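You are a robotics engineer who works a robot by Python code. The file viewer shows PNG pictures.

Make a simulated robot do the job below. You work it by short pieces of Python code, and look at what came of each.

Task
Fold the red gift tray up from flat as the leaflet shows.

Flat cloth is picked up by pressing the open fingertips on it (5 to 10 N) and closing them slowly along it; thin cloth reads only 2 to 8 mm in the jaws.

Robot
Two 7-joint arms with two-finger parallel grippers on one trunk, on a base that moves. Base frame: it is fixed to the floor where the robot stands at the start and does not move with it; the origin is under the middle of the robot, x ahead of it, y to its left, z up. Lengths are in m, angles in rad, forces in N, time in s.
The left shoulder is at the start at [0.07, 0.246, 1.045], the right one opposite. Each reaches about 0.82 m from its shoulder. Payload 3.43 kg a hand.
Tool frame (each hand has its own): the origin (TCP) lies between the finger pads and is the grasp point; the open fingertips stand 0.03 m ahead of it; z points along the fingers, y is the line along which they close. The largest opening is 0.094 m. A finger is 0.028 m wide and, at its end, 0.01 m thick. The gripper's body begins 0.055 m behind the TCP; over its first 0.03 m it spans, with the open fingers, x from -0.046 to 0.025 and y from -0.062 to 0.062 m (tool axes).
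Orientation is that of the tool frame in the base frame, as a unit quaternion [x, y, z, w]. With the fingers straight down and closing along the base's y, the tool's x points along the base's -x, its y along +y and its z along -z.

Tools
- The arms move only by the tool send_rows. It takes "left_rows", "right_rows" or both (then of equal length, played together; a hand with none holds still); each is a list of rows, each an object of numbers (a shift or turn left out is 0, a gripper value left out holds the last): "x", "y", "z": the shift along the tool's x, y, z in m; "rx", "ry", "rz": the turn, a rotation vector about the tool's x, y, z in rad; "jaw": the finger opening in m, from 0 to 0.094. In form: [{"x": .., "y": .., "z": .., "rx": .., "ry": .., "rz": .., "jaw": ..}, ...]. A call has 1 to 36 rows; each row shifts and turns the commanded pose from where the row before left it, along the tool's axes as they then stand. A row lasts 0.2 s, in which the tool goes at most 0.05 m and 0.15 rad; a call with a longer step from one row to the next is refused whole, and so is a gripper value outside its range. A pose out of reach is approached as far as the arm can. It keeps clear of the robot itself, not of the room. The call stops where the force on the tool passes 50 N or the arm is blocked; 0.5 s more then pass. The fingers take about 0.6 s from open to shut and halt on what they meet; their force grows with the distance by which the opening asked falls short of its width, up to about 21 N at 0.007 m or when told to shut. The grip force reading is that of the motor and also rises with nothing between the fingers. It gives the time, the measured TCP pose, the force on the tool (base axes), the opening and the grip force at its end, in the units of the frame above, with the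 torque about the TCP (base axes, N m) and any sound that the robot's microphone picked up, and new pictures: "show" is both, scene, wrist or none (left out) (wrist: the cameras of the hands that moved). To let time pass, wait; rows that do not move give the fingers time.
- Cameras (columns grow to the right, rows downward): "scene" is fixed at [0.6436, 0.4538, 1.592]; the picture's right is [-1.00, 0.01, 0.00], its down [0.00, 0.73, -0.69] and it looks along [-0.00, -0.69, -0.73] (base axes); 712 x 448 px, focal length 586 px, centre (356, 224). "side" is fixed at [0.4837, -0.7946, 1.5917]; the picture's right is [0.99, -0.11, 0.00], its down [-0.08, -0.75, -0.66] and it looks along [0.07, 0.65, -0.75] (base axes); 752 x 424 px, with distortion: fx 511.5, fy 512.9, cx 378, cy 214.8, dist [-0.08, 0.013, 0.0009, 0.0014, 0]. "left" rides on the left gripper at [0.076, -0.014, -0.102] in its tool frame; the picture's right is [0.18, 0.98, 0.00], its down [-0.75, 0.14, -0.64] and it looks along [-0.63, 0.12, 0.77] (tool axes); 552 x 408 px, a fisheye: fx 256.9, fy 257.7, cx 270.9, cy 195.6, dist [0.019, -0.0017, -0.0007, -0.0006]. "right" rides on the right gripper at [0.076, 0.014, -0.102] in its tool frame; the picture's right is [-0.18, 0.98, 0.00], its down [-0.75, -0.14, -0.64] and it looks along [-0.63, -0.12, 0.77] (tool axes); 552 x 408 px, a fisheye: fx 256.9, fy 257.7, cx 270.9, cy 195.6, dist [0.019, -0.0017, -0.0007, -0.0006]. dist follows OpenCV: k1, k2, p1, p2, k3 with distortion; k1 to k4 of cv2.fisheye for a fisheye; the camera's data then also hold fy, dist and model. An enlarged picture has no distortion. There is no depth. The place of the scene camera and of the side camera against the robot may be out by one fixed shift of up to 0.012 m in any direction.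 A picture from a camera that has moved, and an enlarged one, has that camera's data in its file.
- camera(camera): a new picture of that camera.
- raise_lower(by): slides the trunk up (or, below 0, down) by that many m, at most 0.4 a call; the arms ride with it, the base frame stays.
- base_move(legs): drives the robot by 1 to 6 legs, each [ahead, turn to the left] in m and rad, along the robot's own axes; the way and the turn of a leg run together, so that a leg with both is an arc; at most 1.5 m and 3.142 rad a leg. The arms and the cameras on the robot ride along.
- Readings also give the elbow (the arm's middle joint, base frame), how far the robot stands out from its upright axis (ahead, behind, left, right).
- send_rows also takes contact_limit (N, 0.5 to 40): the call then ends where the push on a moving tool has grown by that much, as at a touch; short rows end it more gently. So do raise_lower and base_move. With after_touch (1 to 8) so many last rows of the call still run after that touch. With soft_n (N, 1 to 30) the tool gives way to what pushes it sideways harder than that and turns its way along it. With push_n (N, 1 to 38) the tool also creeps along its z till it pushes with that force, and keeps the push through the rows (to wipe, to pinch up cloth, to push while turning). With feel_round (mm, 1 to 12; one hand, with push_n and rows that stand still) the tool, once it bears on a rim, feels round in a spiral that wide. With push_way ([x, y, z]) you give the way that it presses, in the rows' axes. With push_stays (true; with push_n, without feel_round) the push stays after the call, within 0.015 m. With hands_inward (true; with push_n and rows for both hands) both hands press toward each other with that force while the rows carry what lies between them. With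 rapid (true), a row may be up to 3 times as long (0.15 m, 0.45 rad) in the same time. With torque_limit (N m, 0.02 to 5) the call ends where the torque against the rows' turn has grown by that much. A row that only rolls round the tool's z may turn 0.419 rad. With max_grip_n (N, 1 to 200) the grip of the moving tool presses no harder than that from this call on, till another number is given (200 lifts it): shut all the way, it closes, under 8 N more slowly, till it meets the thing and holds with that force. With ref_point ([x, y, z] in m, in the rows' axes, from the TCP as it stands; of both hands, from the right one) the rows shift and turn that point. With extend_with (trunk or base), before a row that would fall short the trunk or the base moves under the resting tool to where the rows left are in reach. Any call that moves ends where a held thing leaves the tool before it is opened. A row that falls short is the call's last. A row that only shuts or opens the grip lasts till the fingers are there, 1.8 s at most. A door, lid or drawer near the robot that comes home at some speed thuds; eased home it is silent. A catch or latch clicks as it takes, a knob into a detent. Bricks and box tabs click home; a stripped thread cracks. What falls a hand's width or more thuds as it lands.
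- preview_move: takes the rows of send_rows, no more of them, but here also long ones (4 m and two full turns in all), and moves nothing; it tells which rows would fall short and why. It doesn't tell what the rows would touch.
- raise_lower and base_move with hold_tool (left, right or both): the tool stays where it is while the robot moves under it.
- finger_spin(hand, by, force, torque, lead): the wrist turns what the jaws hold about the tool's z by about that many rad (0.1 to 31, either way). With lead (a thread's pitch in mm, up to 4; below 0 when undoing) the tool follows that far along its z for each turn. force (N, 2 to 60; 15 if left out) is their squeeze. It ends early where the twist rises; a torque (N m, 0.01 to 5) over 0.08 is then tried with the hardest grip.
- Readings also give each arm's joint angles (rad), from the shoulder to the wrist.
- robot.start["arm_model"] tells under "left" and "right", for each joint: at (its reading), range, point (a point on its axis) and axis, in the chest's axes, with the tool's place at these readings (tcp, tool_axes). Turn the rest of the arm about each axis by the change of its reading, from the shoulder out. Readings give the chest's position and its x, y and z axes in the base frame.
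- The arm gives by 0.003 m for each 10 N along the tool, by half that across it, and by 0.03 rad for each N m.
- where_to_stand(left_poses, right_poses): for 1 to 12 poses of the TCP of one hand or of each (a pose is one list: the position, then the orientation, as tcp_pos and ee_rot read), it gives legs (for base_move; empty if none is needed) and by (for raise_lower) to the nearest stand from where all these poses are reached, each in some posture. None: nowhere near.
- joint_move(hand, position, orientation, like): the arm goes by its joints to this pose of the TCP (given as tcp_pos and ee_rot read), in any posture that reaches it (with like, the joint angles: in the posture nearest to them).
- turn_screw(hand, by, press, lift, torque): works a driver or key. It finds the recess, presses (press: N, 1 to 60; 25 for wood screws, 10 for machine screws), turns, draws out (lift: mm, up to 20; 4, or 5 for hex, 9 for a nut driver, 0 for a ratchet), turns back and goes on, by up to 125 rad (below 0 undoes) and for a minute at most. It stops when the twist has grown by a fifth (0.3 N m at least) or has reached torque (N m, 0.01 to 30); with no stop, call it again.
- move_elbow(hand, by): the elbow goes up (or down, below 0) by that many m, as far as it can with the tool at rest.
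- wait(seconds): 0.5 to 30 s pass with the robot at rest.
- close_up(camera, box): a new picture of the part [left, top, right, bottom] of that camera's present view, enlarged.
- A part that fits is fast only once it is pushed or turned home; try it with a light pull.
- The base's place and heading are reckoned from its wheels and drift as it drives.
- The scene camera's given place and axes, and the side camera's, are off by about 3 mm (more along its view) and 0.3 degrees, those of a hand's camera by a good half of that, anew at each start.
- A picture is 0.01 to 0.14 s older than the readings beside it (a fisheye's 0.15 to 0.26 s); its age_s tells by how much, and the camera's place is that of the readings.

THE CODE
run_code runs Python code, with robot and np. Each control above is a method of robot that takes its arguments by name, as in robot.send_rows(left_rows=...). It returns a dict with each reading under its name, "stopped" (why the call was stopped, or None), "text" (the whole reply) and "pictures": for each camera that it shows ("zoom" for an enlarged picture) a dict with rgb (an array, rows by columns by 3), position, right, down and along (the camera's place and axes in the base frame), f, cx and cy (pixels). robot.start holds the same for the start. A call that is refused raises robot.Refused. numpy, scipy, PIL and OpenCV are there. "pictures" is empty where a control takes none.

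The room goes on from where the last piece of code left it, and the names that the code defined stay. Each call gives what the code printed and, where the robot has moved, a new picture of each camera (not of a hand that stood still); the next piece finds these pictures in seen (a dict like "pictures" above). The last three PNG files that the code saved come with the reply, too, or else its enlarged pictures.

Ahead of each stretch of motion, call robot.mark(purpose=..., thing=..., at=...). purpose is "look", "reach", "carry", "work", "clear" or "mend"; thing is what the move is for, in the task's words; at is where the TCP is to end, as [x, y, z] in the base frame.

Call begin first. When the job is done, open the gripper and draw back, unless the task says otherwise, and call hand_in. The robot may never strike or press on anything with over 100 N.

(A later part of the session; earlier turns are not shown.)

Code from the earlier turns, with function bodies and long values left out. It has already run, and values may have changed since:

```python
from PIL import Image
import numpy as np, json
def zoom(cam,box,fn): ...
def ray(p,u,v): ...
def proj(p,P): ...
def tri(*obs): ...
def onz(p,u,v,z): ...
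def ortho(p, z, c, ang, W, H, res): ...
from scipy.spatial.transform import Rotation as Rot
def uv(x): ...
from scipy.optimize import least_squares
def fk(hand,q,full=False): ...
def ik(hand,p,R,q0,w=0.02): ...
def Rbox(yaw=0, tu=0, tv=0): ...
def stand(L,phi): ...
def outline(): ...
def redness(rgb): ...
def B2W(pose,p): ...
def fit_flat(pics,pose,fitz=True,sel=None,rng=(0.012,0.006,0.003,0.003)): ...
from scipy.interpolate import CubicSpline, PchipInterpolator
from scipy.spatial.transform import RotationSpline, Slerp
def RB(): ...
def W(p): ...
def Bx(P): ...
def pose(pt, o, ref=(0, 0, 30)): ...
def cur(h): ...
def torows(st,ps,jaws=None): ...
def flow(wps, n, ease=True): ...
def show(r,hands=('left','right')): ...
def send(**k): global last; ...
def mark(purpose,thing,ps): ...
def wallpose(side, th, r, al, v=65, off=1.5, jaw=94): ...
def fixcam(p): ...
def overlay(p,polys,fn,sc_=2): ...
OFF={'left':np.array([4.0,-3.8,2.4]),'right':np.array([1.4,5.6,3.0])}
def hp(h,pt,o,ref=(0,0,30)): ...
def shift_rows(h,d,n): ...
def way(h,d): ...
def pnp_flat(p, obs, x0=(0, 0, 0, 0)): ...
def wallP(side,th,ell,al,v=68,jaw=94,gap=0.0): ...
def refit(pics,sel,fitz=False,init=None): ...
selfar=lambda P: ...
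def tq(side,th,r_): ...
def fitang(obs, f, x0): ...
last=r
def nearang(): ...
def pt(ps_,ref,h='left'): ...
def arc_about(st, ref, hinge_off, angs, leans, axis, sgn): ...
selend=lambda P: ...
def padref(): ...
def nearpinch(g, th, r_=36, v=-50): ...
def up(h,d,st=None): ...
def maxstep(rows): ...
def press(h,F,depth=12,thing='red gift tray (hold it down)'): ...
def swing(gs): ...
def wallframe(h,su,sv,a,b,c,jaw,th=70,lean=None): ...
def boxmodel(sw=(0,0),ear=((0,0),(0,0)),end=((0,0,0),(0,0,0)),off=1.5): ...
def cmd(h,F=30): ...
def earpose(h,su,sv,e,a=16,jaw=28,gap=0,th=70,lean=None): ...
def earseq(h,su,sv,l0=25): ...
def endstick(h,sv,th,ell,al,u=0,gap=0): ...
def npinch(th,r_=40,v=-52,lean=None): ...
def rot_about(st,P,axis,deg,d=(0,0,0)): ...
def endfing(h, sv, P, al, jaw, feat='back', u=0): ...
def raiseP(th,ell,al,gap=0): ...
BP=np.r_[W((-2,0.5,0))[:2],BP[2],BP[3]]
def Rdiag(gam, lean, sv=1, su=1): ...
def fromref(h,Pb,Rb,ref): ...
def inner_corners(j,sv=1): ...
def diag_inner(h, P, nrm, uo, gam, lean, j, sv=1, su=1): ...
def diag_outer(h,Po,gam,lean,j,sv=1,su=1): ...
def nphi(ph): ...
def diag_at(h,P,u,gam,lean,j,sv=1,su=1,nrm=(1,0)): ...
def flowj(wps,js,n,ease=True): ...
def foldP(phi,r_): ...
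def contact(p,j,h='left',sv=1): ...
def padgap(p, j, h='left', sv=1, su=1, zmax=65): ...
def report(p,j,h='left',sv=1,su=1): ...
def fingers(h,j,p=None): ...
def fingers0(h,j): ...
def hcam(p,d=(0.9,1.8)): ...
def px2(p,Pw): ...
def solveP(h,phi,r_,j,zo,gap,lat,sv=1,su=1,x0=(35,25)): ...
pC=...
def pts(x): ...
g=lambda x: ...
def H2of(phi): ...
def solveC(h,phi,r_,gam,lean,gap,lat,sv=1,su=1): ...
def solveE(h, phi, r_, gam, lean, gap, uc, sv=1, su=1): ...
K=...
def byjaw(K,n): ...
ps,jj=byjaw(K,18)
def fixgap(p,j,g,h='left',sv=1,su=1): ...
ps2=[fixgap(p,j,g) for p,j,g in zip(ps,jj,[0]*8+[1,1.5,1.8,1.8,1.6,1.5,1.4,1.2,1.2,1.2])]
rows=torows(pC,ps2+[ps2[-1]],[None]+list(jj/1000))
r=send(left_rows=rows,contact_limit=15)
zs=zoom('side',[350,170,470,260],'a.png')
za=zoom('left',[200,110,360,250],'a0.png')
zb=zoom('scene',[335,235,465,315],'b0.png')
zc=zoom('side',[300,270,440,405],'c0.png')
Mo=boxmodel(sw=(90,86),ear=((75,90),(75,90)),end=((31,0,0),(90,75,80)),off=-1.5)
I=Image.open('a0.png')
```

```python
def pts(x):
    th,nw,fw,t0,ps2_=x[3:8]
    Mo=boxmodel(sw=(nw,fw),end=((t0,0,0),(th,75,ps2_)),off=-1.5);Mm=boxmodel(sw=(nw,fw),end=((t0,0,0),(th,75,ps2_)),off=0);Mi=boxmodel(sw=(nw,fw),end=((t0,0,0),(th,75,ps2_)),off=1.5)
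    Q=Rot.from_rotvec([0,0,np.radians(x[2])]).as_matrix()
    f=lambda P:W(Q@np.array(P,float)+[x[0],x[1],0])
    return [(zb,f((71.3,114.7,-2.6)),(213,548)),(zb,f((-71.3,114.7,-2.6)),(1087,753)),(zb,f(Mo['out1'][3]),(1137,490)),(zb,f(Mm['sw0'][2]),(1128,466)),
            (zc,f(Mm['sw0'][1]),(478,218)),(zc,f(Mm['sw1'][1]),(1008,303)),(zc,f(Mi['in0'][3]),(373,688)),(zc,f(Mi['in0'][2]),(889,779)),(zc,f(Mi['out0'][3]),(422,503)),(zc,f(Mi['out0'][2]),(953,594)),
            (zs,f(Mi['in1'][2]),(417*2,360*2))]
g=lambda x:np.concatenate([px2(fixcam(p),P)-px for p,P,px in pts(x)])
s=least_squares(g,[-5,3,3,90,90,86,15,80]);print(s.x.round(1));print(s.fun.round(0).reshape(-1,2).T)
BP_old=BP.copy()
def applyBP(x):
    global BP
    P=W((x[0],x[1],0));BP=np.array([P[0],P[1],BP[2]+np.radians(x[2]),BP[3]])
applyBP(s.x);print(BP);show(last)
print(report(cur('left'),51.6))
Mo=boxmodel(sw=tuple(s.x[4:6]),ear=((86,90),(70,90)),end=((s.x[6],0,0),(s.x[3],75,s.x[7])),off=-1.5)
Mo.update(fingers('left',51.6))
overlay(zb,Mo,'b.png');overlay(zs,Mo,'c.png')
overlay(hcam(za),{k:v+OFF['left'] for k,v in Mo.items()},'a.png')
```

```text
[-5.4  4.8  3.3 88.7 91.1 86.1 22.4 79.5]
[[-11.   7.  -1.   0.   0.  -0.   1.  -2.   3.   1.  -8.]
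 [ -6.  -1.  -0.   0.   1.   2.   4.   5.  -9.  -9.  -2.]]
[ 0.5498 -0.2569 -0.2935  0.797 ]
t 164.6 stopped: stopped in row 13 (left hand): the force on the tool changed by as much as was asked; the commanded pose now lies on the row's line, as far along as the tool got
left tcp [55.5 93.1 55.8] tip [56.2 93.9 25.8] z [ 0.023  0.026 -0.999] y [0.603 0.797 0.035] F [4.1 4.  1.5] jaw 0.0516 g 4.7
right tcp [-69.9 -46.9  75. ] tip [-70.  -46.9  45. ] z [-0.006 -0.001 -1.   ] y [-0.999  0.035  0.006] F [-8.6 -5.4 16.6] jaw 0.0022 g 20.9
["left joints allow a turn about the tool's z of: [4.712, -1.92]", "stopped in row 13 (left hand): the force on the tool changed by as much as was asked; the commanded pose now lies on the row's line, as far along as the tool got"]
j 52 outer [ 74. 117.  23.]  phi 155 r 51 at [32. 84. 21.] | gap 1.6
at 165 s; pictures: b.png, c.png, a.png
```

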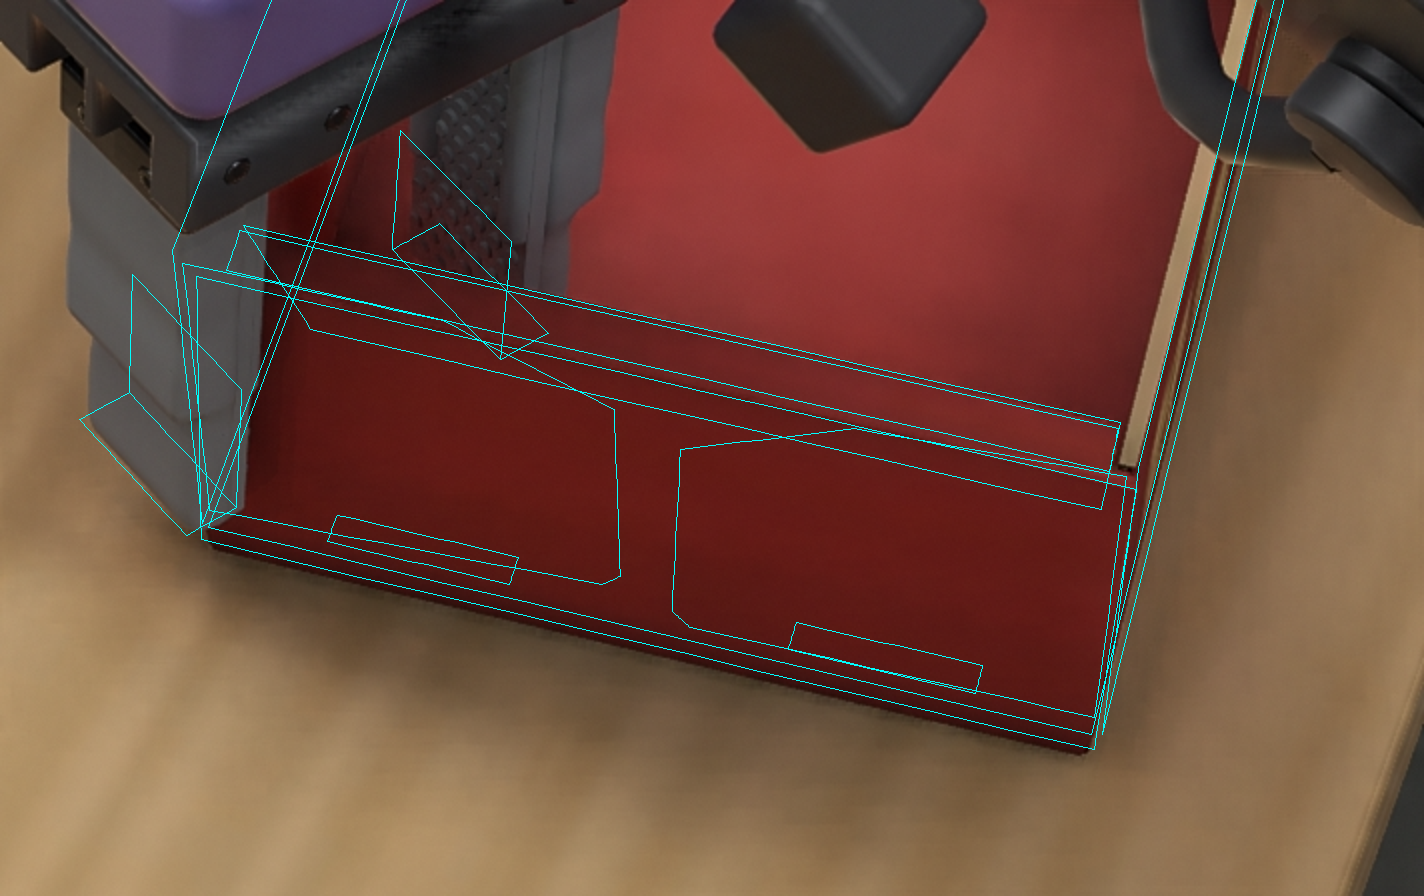

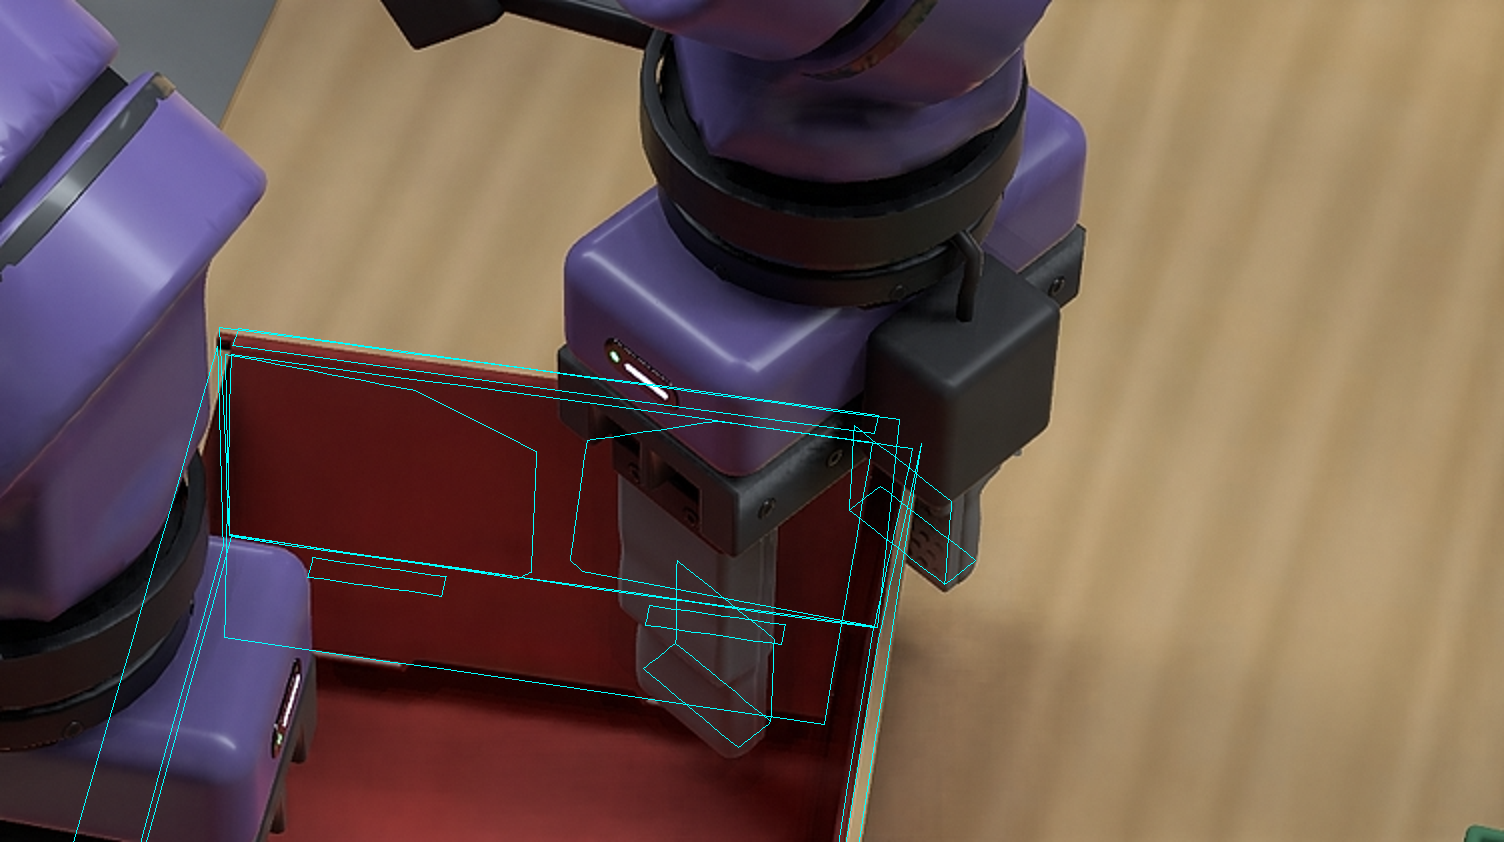

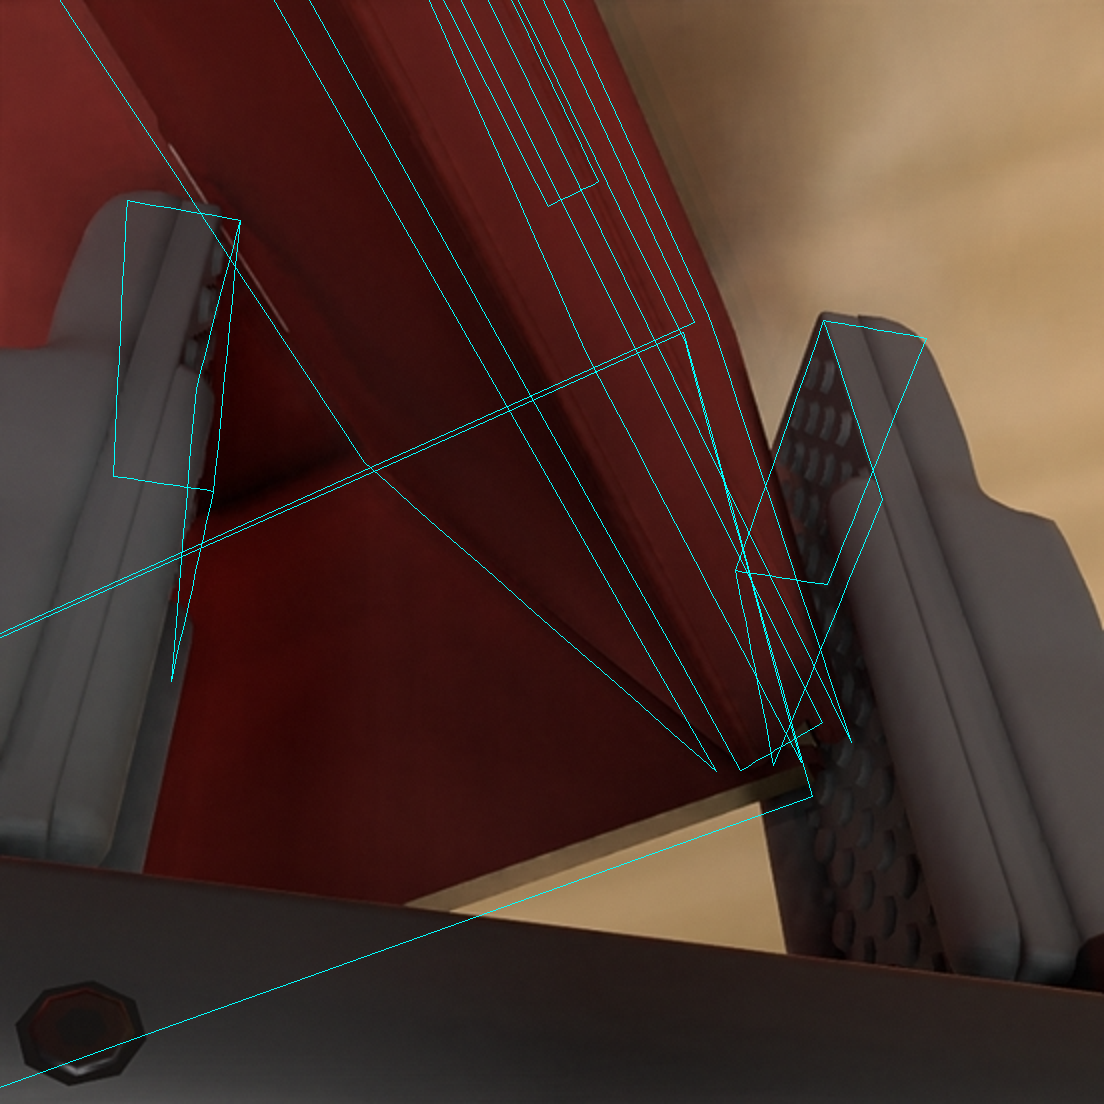

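```python
st=cur('left');j0=51.6
Pc=pt(st,(0,j0/2,-13));print(Pc.round(1))
def cornerpose(j,gam,lean,dz,dg):
    g=np.radians(gam);return fromref('left',Pc+[dg*np.cos(g),dg*np.sin(g),dz],Rdiag(gam,lean),(0,j/2,-13))
p0=cornerpose(j0,52.9,-2,0,0);print(((p0[0]-st[0])*1000).round(2),np.degrees(Rot.from_matrix(p0[1].T@st[1]).magnitude()).round(2))
ja=np.array([48,44.5,41,38,35,32,29.5,27.5,26]);jc=np.array([46.5,43,39.5,36,32.5,29,25.5,22,18.5])
t=(j0-ja)/(j0-26)
ps=[cornerpose(j,52.9-6.9*x,-2-x,-2*x,0.8*min(1,3*x)) for j,x in zip(ja,t)]
for p,j in zip(ps,ja): print(report(p,j),'far edge u',pt(p,(-14,-j/2,30))[0].round(1))
rows=torows(st,ps+[ps[-1]]*2,[None]+list(jc/1000)+[None]);print(maxstep(rows))
mark('work','left inner wall of the red gift tray (press it out against the ears)',ps[-1])
r=send(left_rows=rows,contact_limit=12)
pE=ps[-1];print(report(cur('left'),r['left_grip_width']*1000))
zs=zoom('side',[345,185,445,255],'a.png');zl=zoom('left',[190,70,370,250],'c.png')
```

```text
[ 72.5 116.3  66.2]
[-0.02  0.03  0.  ] 0.14
j 48 outer [ 74. 118.  23.]  phi 159 r 49 at [34. 88. 21.] | gap 2.0 far edge u 55.2
j 44 outer [ 74. 118.  23.]  phi 163 r 48 at [36. 92. 21.] | gap 2.3 far edge u 56.9
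j 41 outer [ 74. 118.  22.]  phi 167 r 47 at [38. 95. 21.] | gap 2.5 far edge u 58.7
j 38 outer [ 74. 118.  22.]  phi 171 r 46 at [40. 98. 20.] | gap 2.5 far edge u 60.1
j 35 outer [ 74. 118.  22.]  phi 174 r 46 at [ 41. 101.  20.] | gap 2.5 far edge u 61.7
j 32 outer [ 74. 118.  22.]  phi 178 r 45 at [ 43. 104.  20.] | gap 2.5 far edge u 63.3
j 30 outer [ 75. 118.  22.]  phi 181 r 45 at [ 45. 106.  20.] | gap 2.5 far edge u 64.7
j 28 outer [ 75. 118.  21.]  phi 183 r 45 at [ 46. 108.  20.] | gap 2.5 far edge u 65.8
j 26 outer [ 75. 119.  21.]  phi 184 r 45 at [ 47. 109.  20.] | gap 2.5 far edge u 66.7
(np.float64(0.0022), np.float64(0.018))
t 167.6 stopped: None
left tcp [ 63.3 104.5  56.3] tip [ 64.4 105.1  26.3] z [ 0.036  0.02  -0.999] y [0.688 0.725 0.039] F [5.8 2.9 3.4] jaw 0.0251 g 19.3
right tcp [-69.4 -48.   73.8] tip [-69.6 -48.   43.8] z [-0.006 -0.001 -1.   ] y [-0.999  0.035  0.006] F [-5.5 -3.9 15.8] jaw 0.0026 g 20.8
["left joints allow a turn about the tool's z of: [4.538, -2.094]"]
j 25 outer [ 75. 117.  23.]  phi 184 r 43 at [ 48. 108.  22.] | gap 2.2
at 168 s; pictures: scene, left, side, a.png, c.png
```

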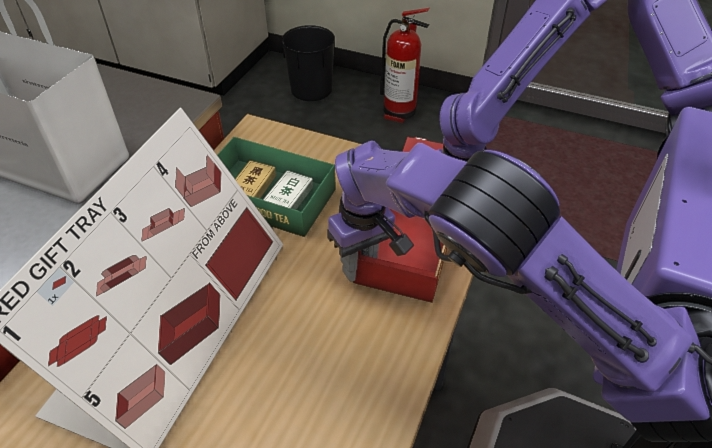

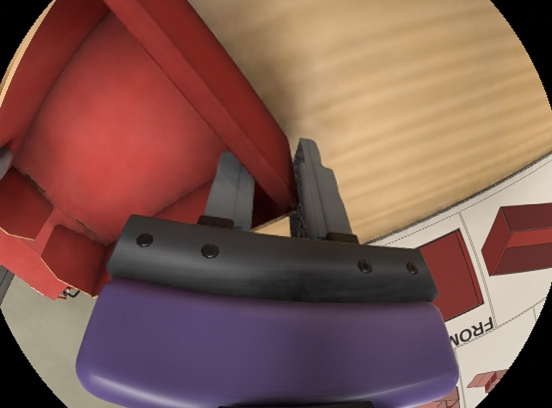

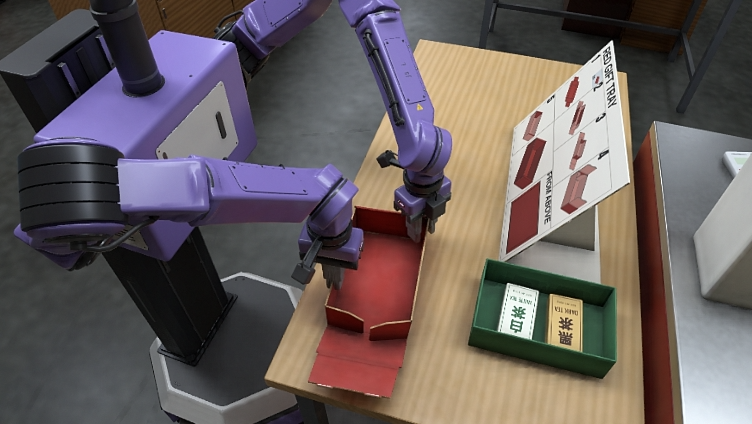

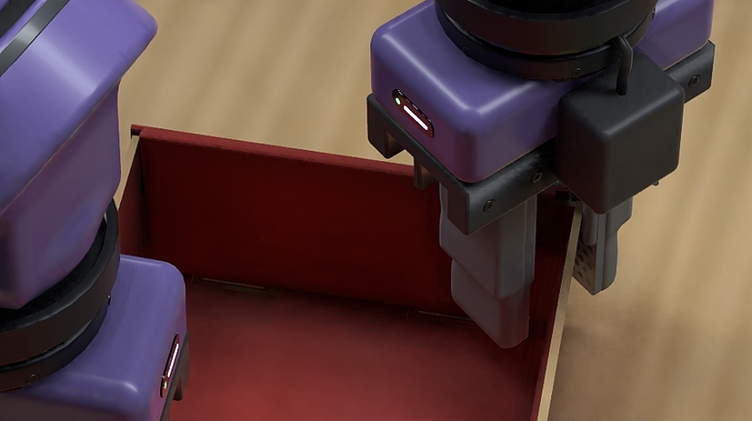

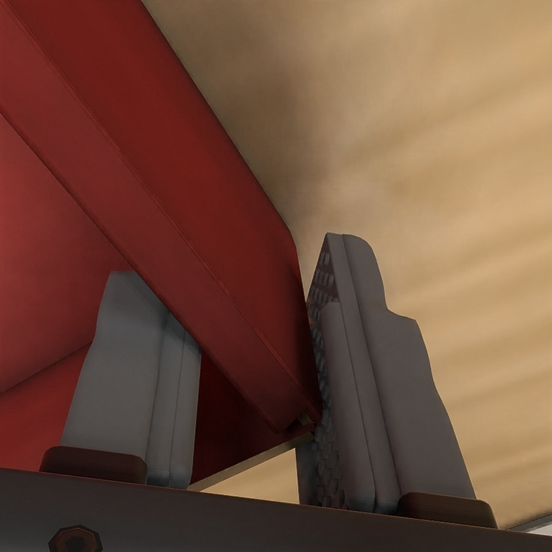

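```python
zs=zoom('side',[365,225,413,252],'a.png');zb=zoom('scene',[335,235,465,315],'b0.png')
I=Image.open('a.png');A=np.array(I).astype(float);A=np.clip((A/255)**0.55*255,0,255).astype(np.uint8);Image.fromarray(A).resize((1504,842),Image.BICUBIC).save('a.png')
Mo=boxmodel(sw=(90,87),ear=((86,90),(70,90)),end=((20,0,0),(90,70,110)),off=-1.5)
overlay(zb,{k:Mo[k] for k in('out1','rim1','sw0')},'b.png')
```

```text
at 168 s; pictures: b0.png, a.png, b.png
```

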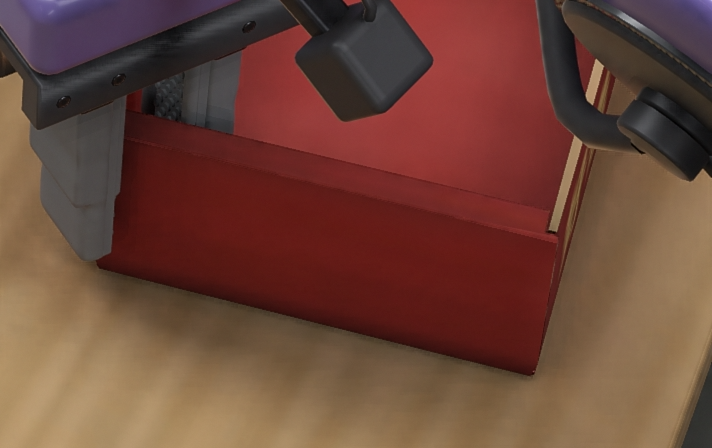

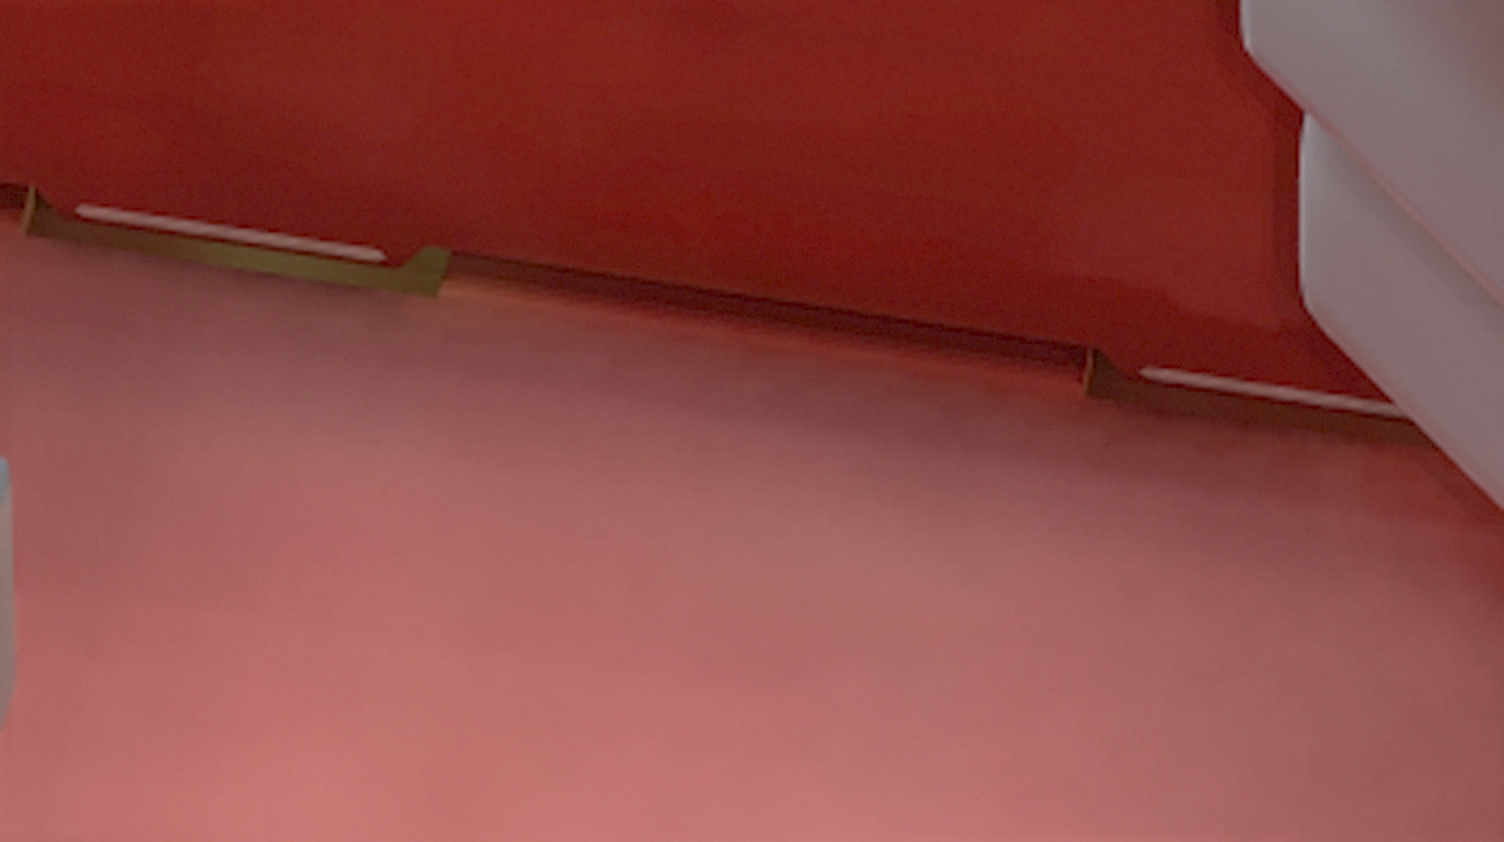

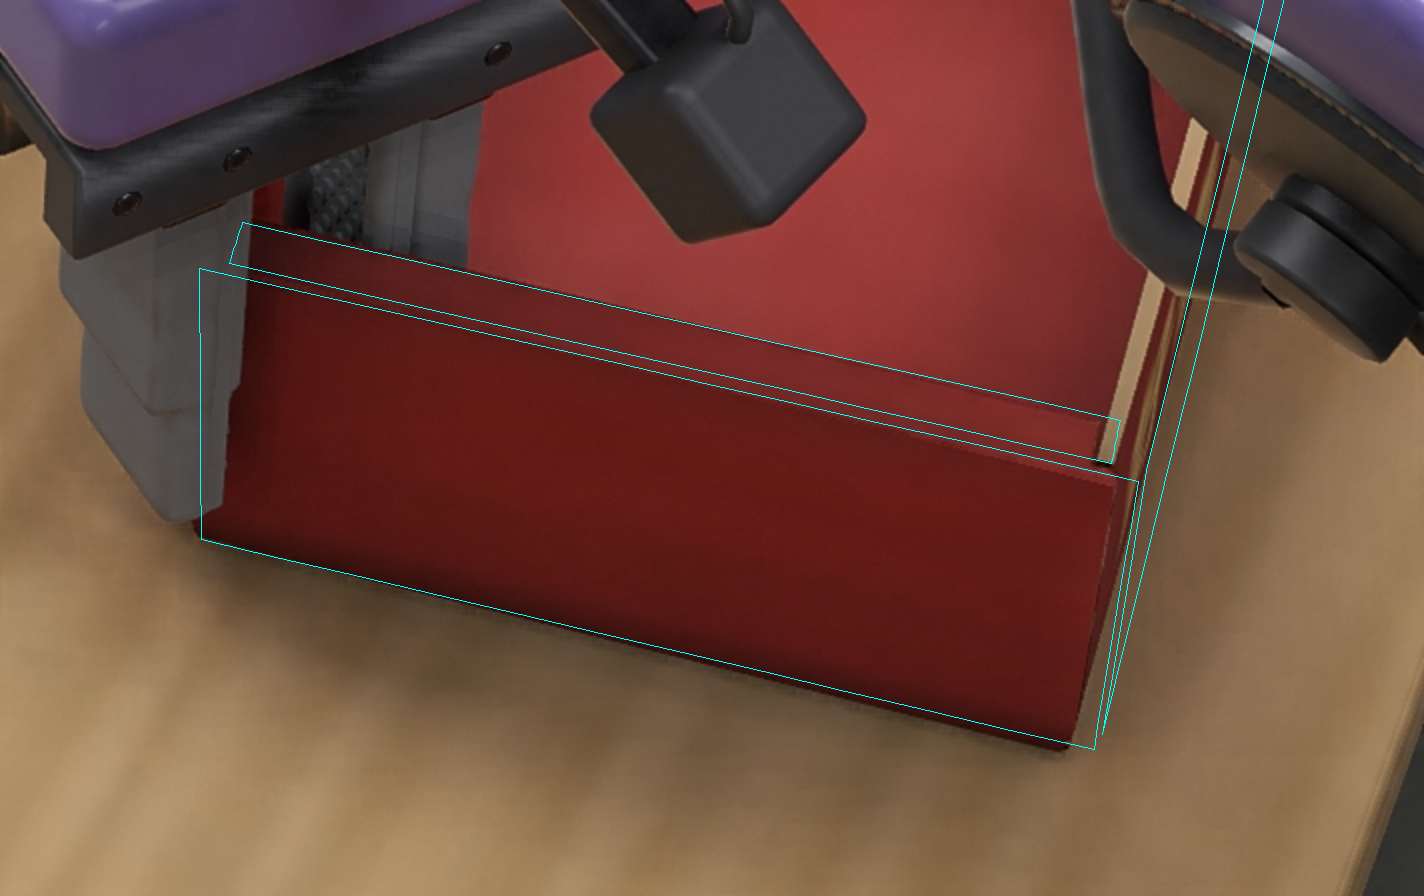

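```python
mark('work','left inner wall of the red gift tray (press its tabs down into the slots)',up('left',(0,0,-5)))
r=send(left_rows=shift_rows('left',(0,0,-10),5),contact_limit=28)
print(r['text'][-400:])
zs=zoom('side',[365,225,413,252],'a.png')
def bright(fn,g=0.55):
    I=Image.open(fn);A=np.array(I).astype(float);A=np.clip((A/255)**g*255,0,255).astype(np.uint8);Image.fromarray(A).resize((I.width*2,I.height*2),Image.BICUBIC).save(fn)
bright('a.png')
```

```text
t 168.9 stopped: None
left tcp [ 63.6 104.4  55.9] tip [ 64.9 105.   25.9] z [ 0.043  0.019 -0.999] y [0.685 0.727 0.043] F [ 8.   5.1 22.2] jaw 0.0251 g 19.0
right tcp [-69.5 -47.9  73.8] tip [-69.6 -48.   43.8] z [-0.001 -0.002 -1.   ] y [-0.999  0.036  0.001] F [-2.9 -2.  17.6] jaw 0.0026 g 20.8
["left joints allow a turn about the tool's z of: [4.189, -2.094]"]
7, 2.056, -0.553, -1.061, -0.318]
right_elbow: [0.239, -0.4332, 1.2503]
left joints allow a turn about the tool's z of: [4.189, -2.094]
trunk travel left (down, up): [-0.623, 0.217]
robot x, y, heading: [0.1384, -0.0313, -0.451]
stands out: [0.561, 0.272, 0.338, 0.387]
chest position: [0.1399, -0.0313, 1.0428]
chest axes: [[0.9004, -0.435, 0.0034], [0.435, 0.9004, -0.0002], [-0.0029, 0.0016, 1.0]]
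at 169 s; pictures: scene, side, a.png
```

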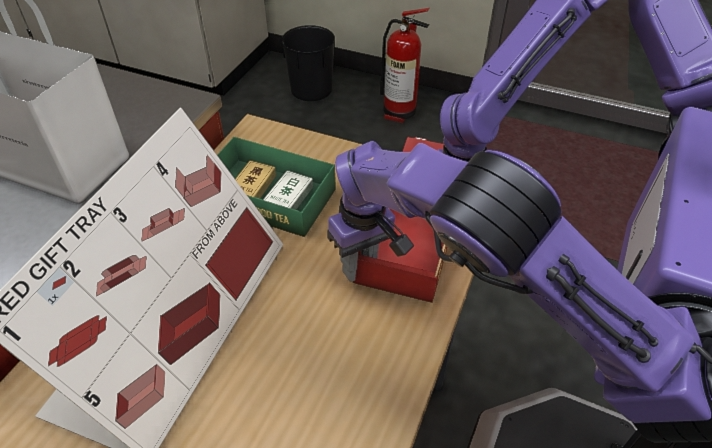

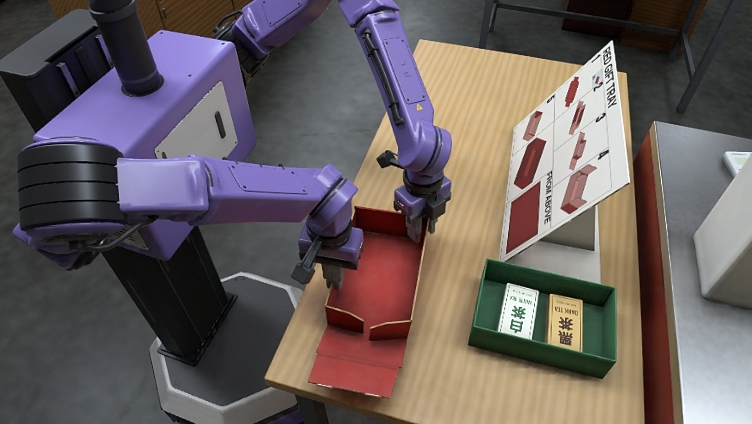

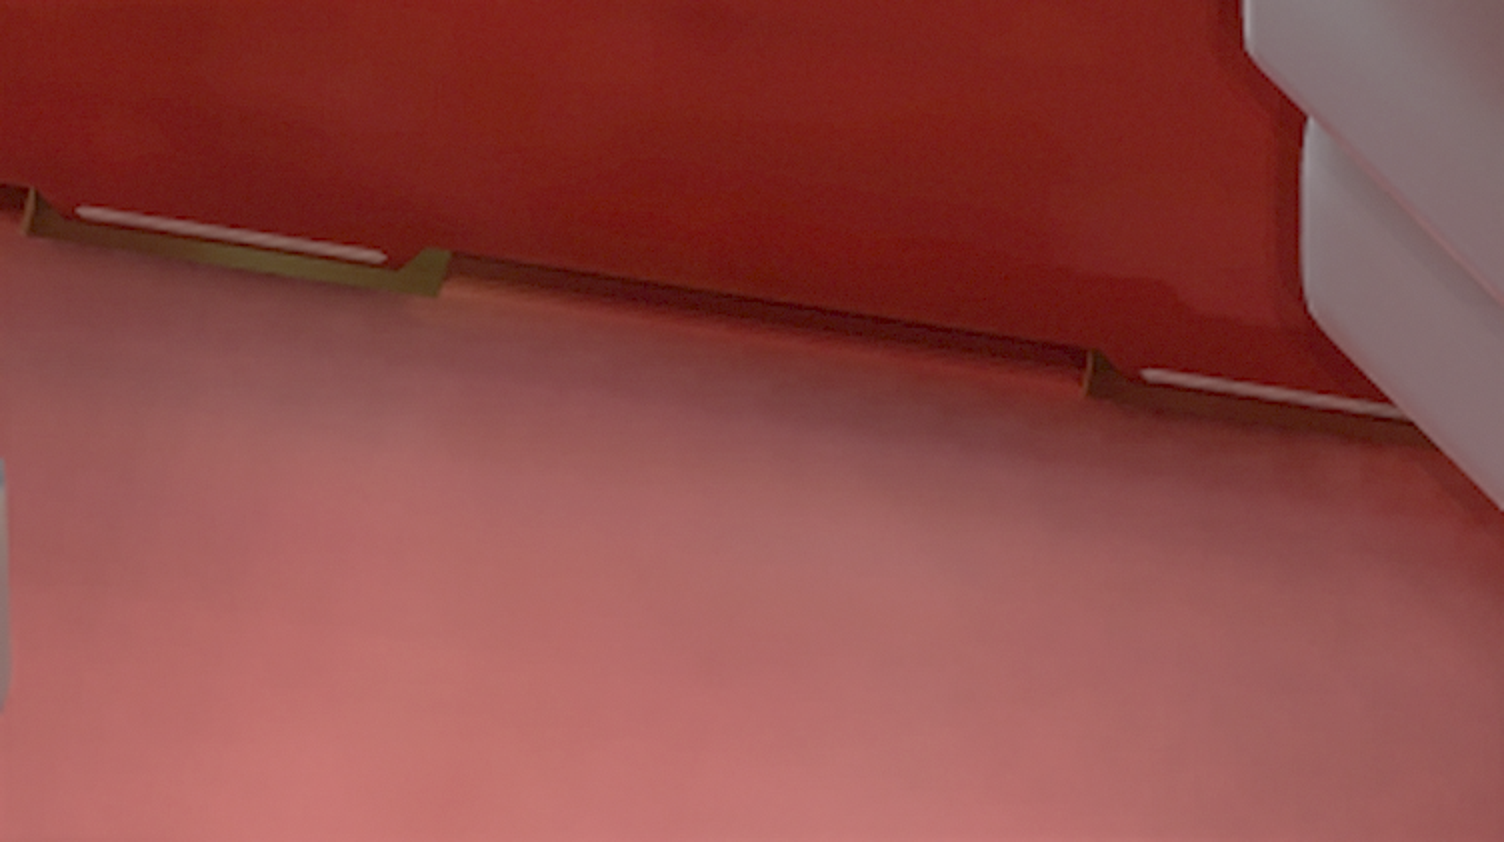

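```python
mark('work','left inner wall of the red gift tray (press its tabs down into the slots)',up('left',(0,0,-4)))
r=send(left_rows=shift_rows('left',(0,0,-9),6),contact_limit=17)
zs=zoom('side',[365,225,413,252],'a.png');bright('a.png')
```

```text
t 170.4 stopped: None
left tcp [ 65.4 103.   49.7] tip [ 66.5 103.5  19.7] z [ 0.039  0.017 -0.999] y [0.691 0.722 0.04 ] F [10.1  2.8 25.1] jaw 0.0239 g 16.1
right tcp [-69.5 -47.9  73.8] tip [-69.6 -48.   43.8] z [-0.002 -0.003 -1.   ] y [-0.999  0.036  0.002] F [-2.4 -3.4 15.5] jaw 0.0026 g 20.7
["left joints allow a turn about the tool's z of: [4.189, -2.094]"]
at 170 s; pictures: scene, left, side, a.png
```

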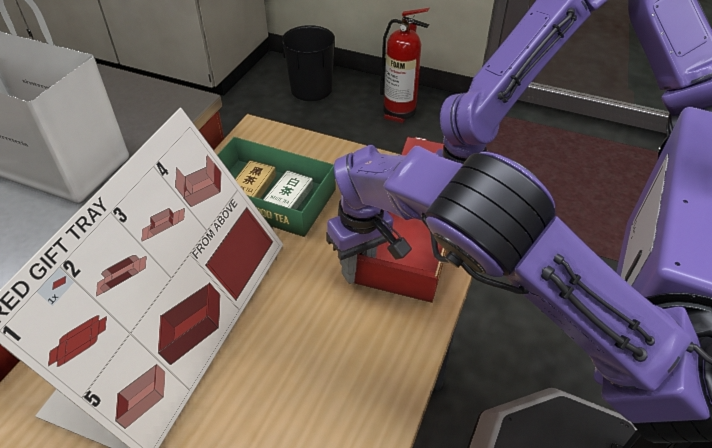

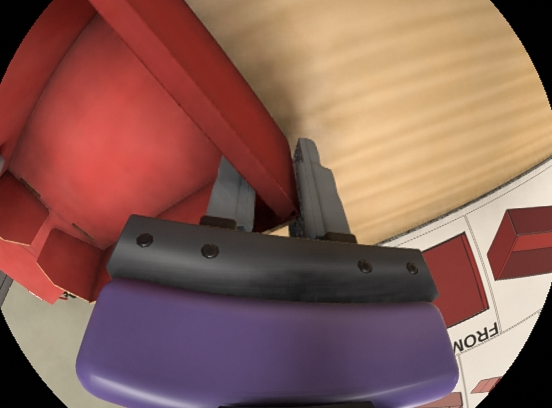

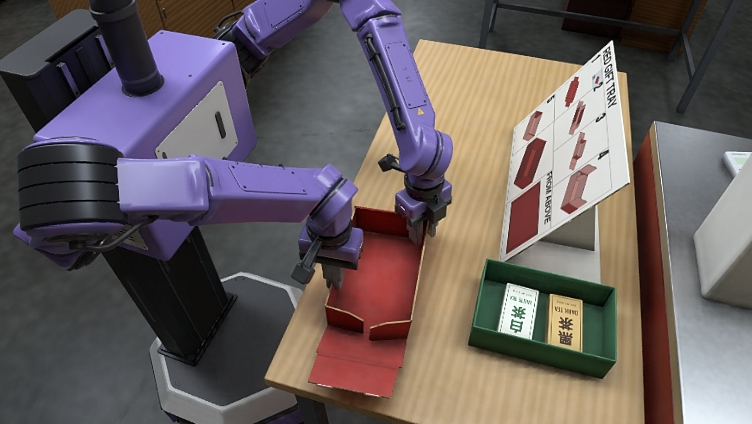

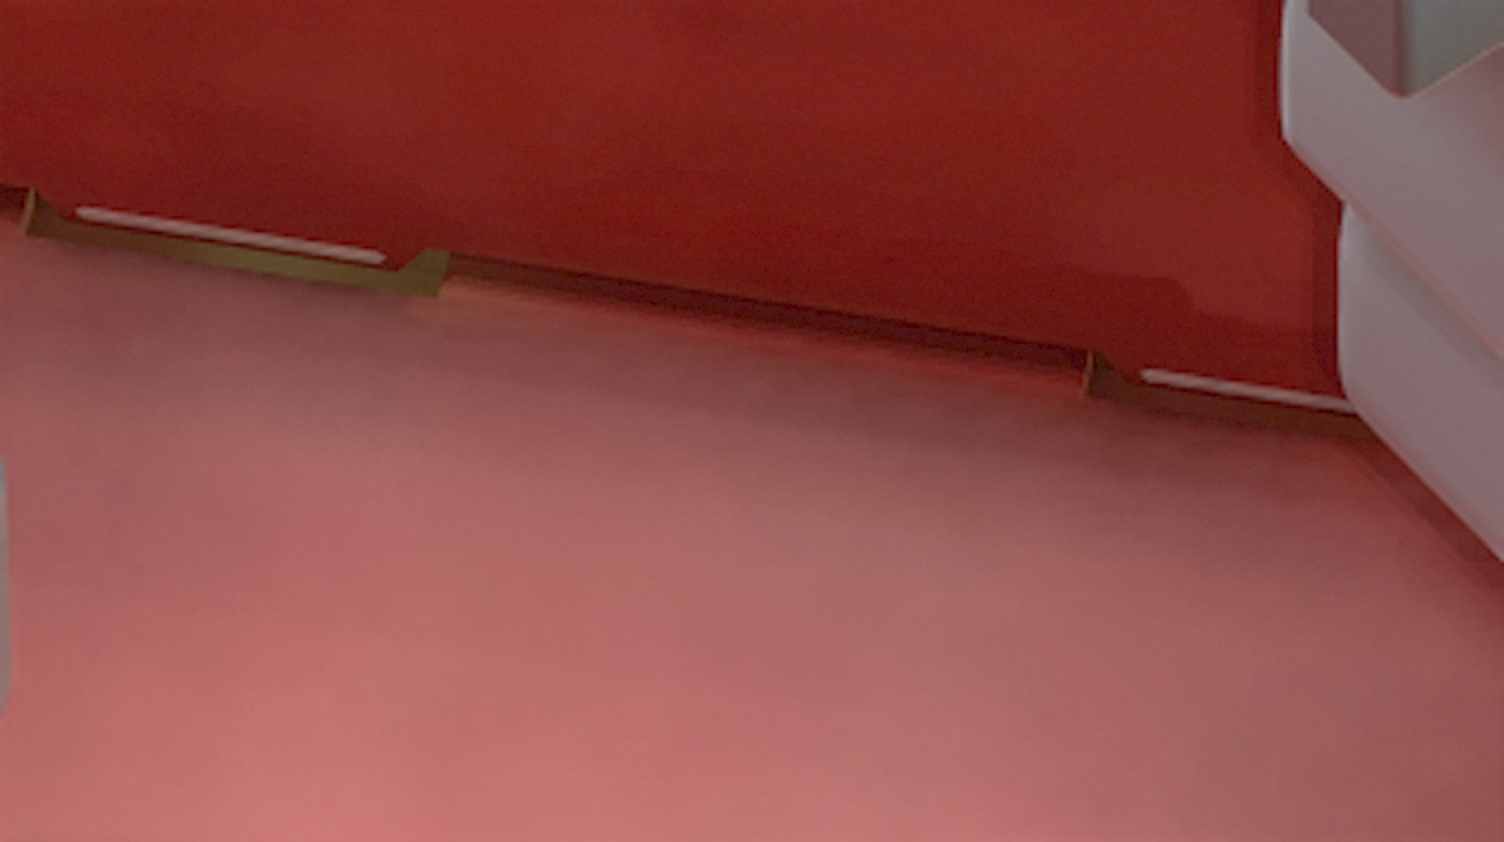

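```python
st=cmd('right',16)
for o in [(0,-12,0),(0,-15,-10),(0,-10,-15),(30,-12,-15),(0,-18,-10)]:
    tgt=hp('right',(-52,107,76),o,(14,0,30))
    wps=[st,up('right',(0,0,30)),up('right',(2,4,52)),hp('right',(-55,40,95),(40,-8,-5)),hp('right',(-52,100,86),o,(14,0,30)),tgt]
    ps=flow(wps,18)+[up('right',(0,0,-12),tgt)]
    rows=torows(st,ps)
    pv=robot.preview_move(right_rows=rows)['text'];print(o,maxstep(rows),pv[:300])
# clearance between the hands' bodies
def body(p,h):
    B=[(x,y,z) for x in np.linspace(-46,25,5) for y in np.linspace(-62,62,7) for z in(-55,-70,-85,-110,-140)]
    cy=-14 if h=='left' else 14
    B+=[(76+a,cy+b,-102+c) for a in(-18,18) for b in(-18,18) for c in(-35,10)]
    B+=[(48*np.cos(t),48*np.sin(t),z) for t in np.linspace(0,6.28,12) for z in(-170,-200,-240,-280)]
    return np.array([p[0]+p[1]@np.array(b)/1000 for b in B])
from scipy.spatial.distance import cdist
for o in [(0,-12,0),(0,-15,-10),(0,-10,-15),(30,-12,-15),(0,-18,-10)]:
    print(o,(cdist(body(hp('right',(-52,107,68),o,(14,0,30)),'right'),body(cur('left'),'left')).min()*1000).round(0))
print(Bx(last['left_elbow']).round(0),Bx(last['right_elbow']).round(0))
```

```text
(0, -12, 0) (np.float64(0.0226), np.float64(0.129)) every row is in reach
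(0, -15, -10) (np.float64(0.0219), np.float64(0.132)) every row is in reach
(0, -10, -15) (np.float64(0.0217), np.float64(0.133)) every row is in reach
(30, -12, -15) (np.float64(0.0229), np.float64(0.099)) every row is in reach
(0, -18, -10) (np.float64(0.0217), np.float64(0.133)) every row is in reach
(0, -12, 0) 8.0
(0, -15, -10) 13.0
(0, -10, -15) 8.0
(30, -12, -15) 5.0
(0, -18, -10) 15.0
[-115.  314.  423.] [-247. -259.  453.]
at 170 s; pictures: scene, side
```

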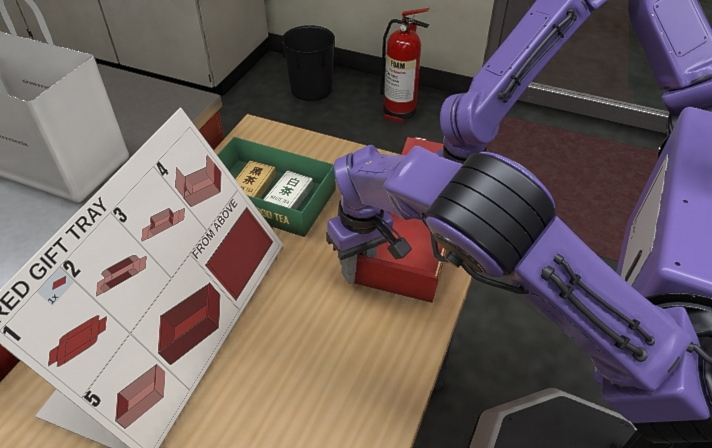

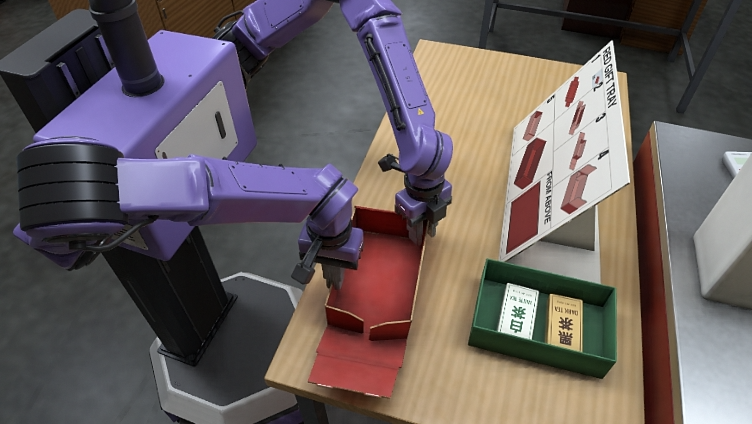

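```python
BL=body(cur('left'),'left');res=[]
for yaw in (0,-20,20,60,90):
  for tu in (-15,-22,-28):
    for tv in (0,-12,-22):
        o=(yaw,tu,tv);Rb=Rbox(*o)
        cs=np.array([(x,y,30) for x in(-13,13) for y in(-8,8)]);zz=(cs@Rb.T)[:,2]
        p=hp('right',(-48,107,70),o,(0,0,30))
        D=cdist(body(p,'right'),BL);res.append((round(D.min()*1000),o,p))
res.sort(key=lambda a:-a[0])
for d,o,p in res[:22]:
    pv=robot.preview_move(right_rows=torows(st,[up('right',(0,0,55)),up('right',(0,0,12),p),up('right',(0,0,-12),p)]))['text']
    print(d,o,pv[:100].replace('\n',' '))
```

```text
35 (20, -28, -22) every row is in reach
32 (20, -28, -12) every row is in reach
29 (90, -28, -22) every row is in reach
28 (20, -28, 0) every row is in reach
27 (-20, -28, -22) every row is in reach
27 (20, -22, -22) every row is in reach
27 (60, -28, -12) every row is in reach
23 (20, -22, -12) every row is in reach
21 (0, -28, 0) every row is in reach
21 (0, -28, -22) every row is in reach
20 (20, -22, 0) every row is in reach
19 (60, -22, -12) every row is in reach
18 (60, -28, -22) every row is in reach
18 (90, -22, -22) every row is in reach
17 (0, -28, -12) every row is in reach
17 (-20, -22, -22) every row is in reach
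17 (20, -15, -22) every row is in reach
15 (60, -28, 0) every row is in reach
14 (0, -22, 0) every row is in reach
14 (0, -22, -22) every row is in reach
14 (-20, -28, -12) every row is in reach
14 (20, -15, -12) every row is in reach
at 170 s; pictures: scene, side
```

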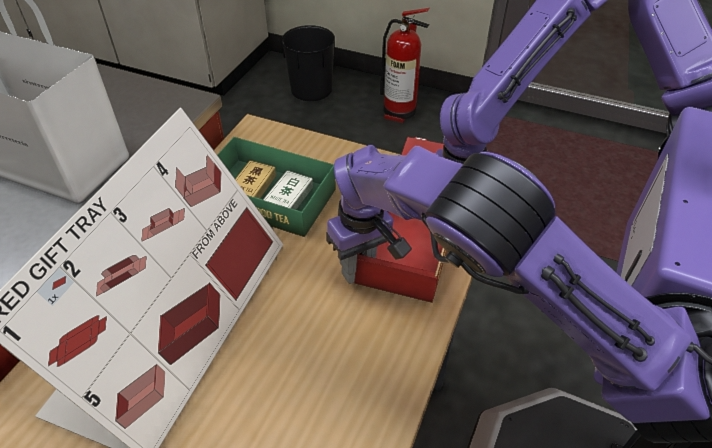

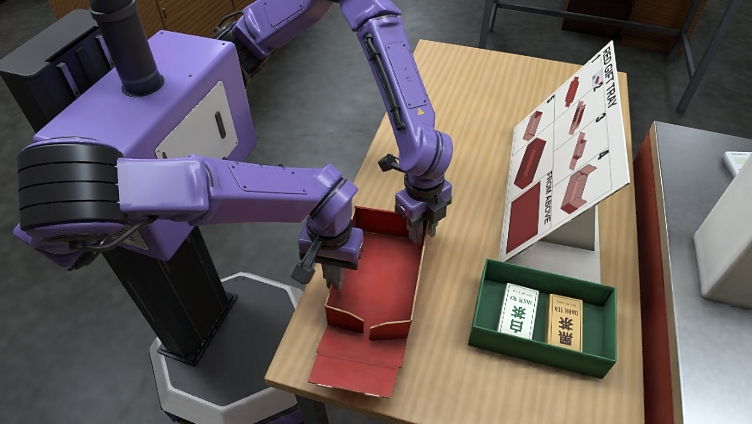

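```python
st=cmd('right',16);o=(20,-24,-12)
tgt=hp('right',(-55,107.5,79),o,(13,0,30))
c0=cur('right')
wps=[c0,up('right',(0,0,24)),up('right',(1,6,46)),hp('right',(-62,35,94),(55,-14,-6)),hp('right',(-57,98,90),o,(13,0,30)),tgt]
ps=[c0,c0]+flow(wps,15)
jw=[None,0.022]+[None]*6+[0.0]+[None]*8
for p in ps: print(pt(p,(0,0,30),'right').round(0),(cdist(body(p,'right'),BL).min()*1000).round(0),end='; ')
rows=torows(st,ps,jw);print(maxstep(rows))
pv=robot.preview_move(right_rows=rows)['text'];print(pv)
if 'every row' in pv:
    mark('reach','top of the left inner wall of the red gift tray',tgt)
    r=send(right_rows=rows);pR=tgt
    zs=zoom('side',[340,170,460,260],'a.png');zb=zoom('scene',[335,225,475,315],'b.png')
```

```text
[-71. -50.  38.] 59.0; [-71. -50.  38.] 59.0; [-71. -50.  54.] 60.0; [-70. -47.  79.] 56.0; [-69. -37.  86.] 53.0; [-68. -24.  89.] 48.0; [-66.  -9.  91.] 44.0; [-65.   7.  93.] 40.0; [-64.  24.  94.] 39.0; [-61.  39.  94.] 39.0; [-59.  51.  94.] 38.0; [-57.  61.  95.] 38.0; [-54.  71.  95.] 36.0; [-51.  81.  95.] 35.0; [-48.  91.  96.] 33.0; [-46. 101.  96.] 29.0; [-44. 111.  85.] 21.0; (np.float64(0.0259), np.float64(0.132))
every row is in reach
t 175.1 stopped: None
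left tcp [ 64.2 103.1  43.7] tip [ 65.1 103.8  13.7] z [ 0.032  0.021 -0.999] y [0.694 0.719 0.037] F [ 5.3  0.7 15.3] jaw 0.0232 g 11.3
right tcp [-49.5 107.2 117.5] tip [-37.1 112.8  90.7] z [ 0.412  0.185 -0.892] y [-0.293  0.954  0.063] F [-0.3 -0.4  0.7] jaw 0.0001 g 14.5
["right joints allow a turn about the tool's z of: [2.443, -3.142]"]
at 175 s; pictures: scene, right, left, side, a.png, b.png
```

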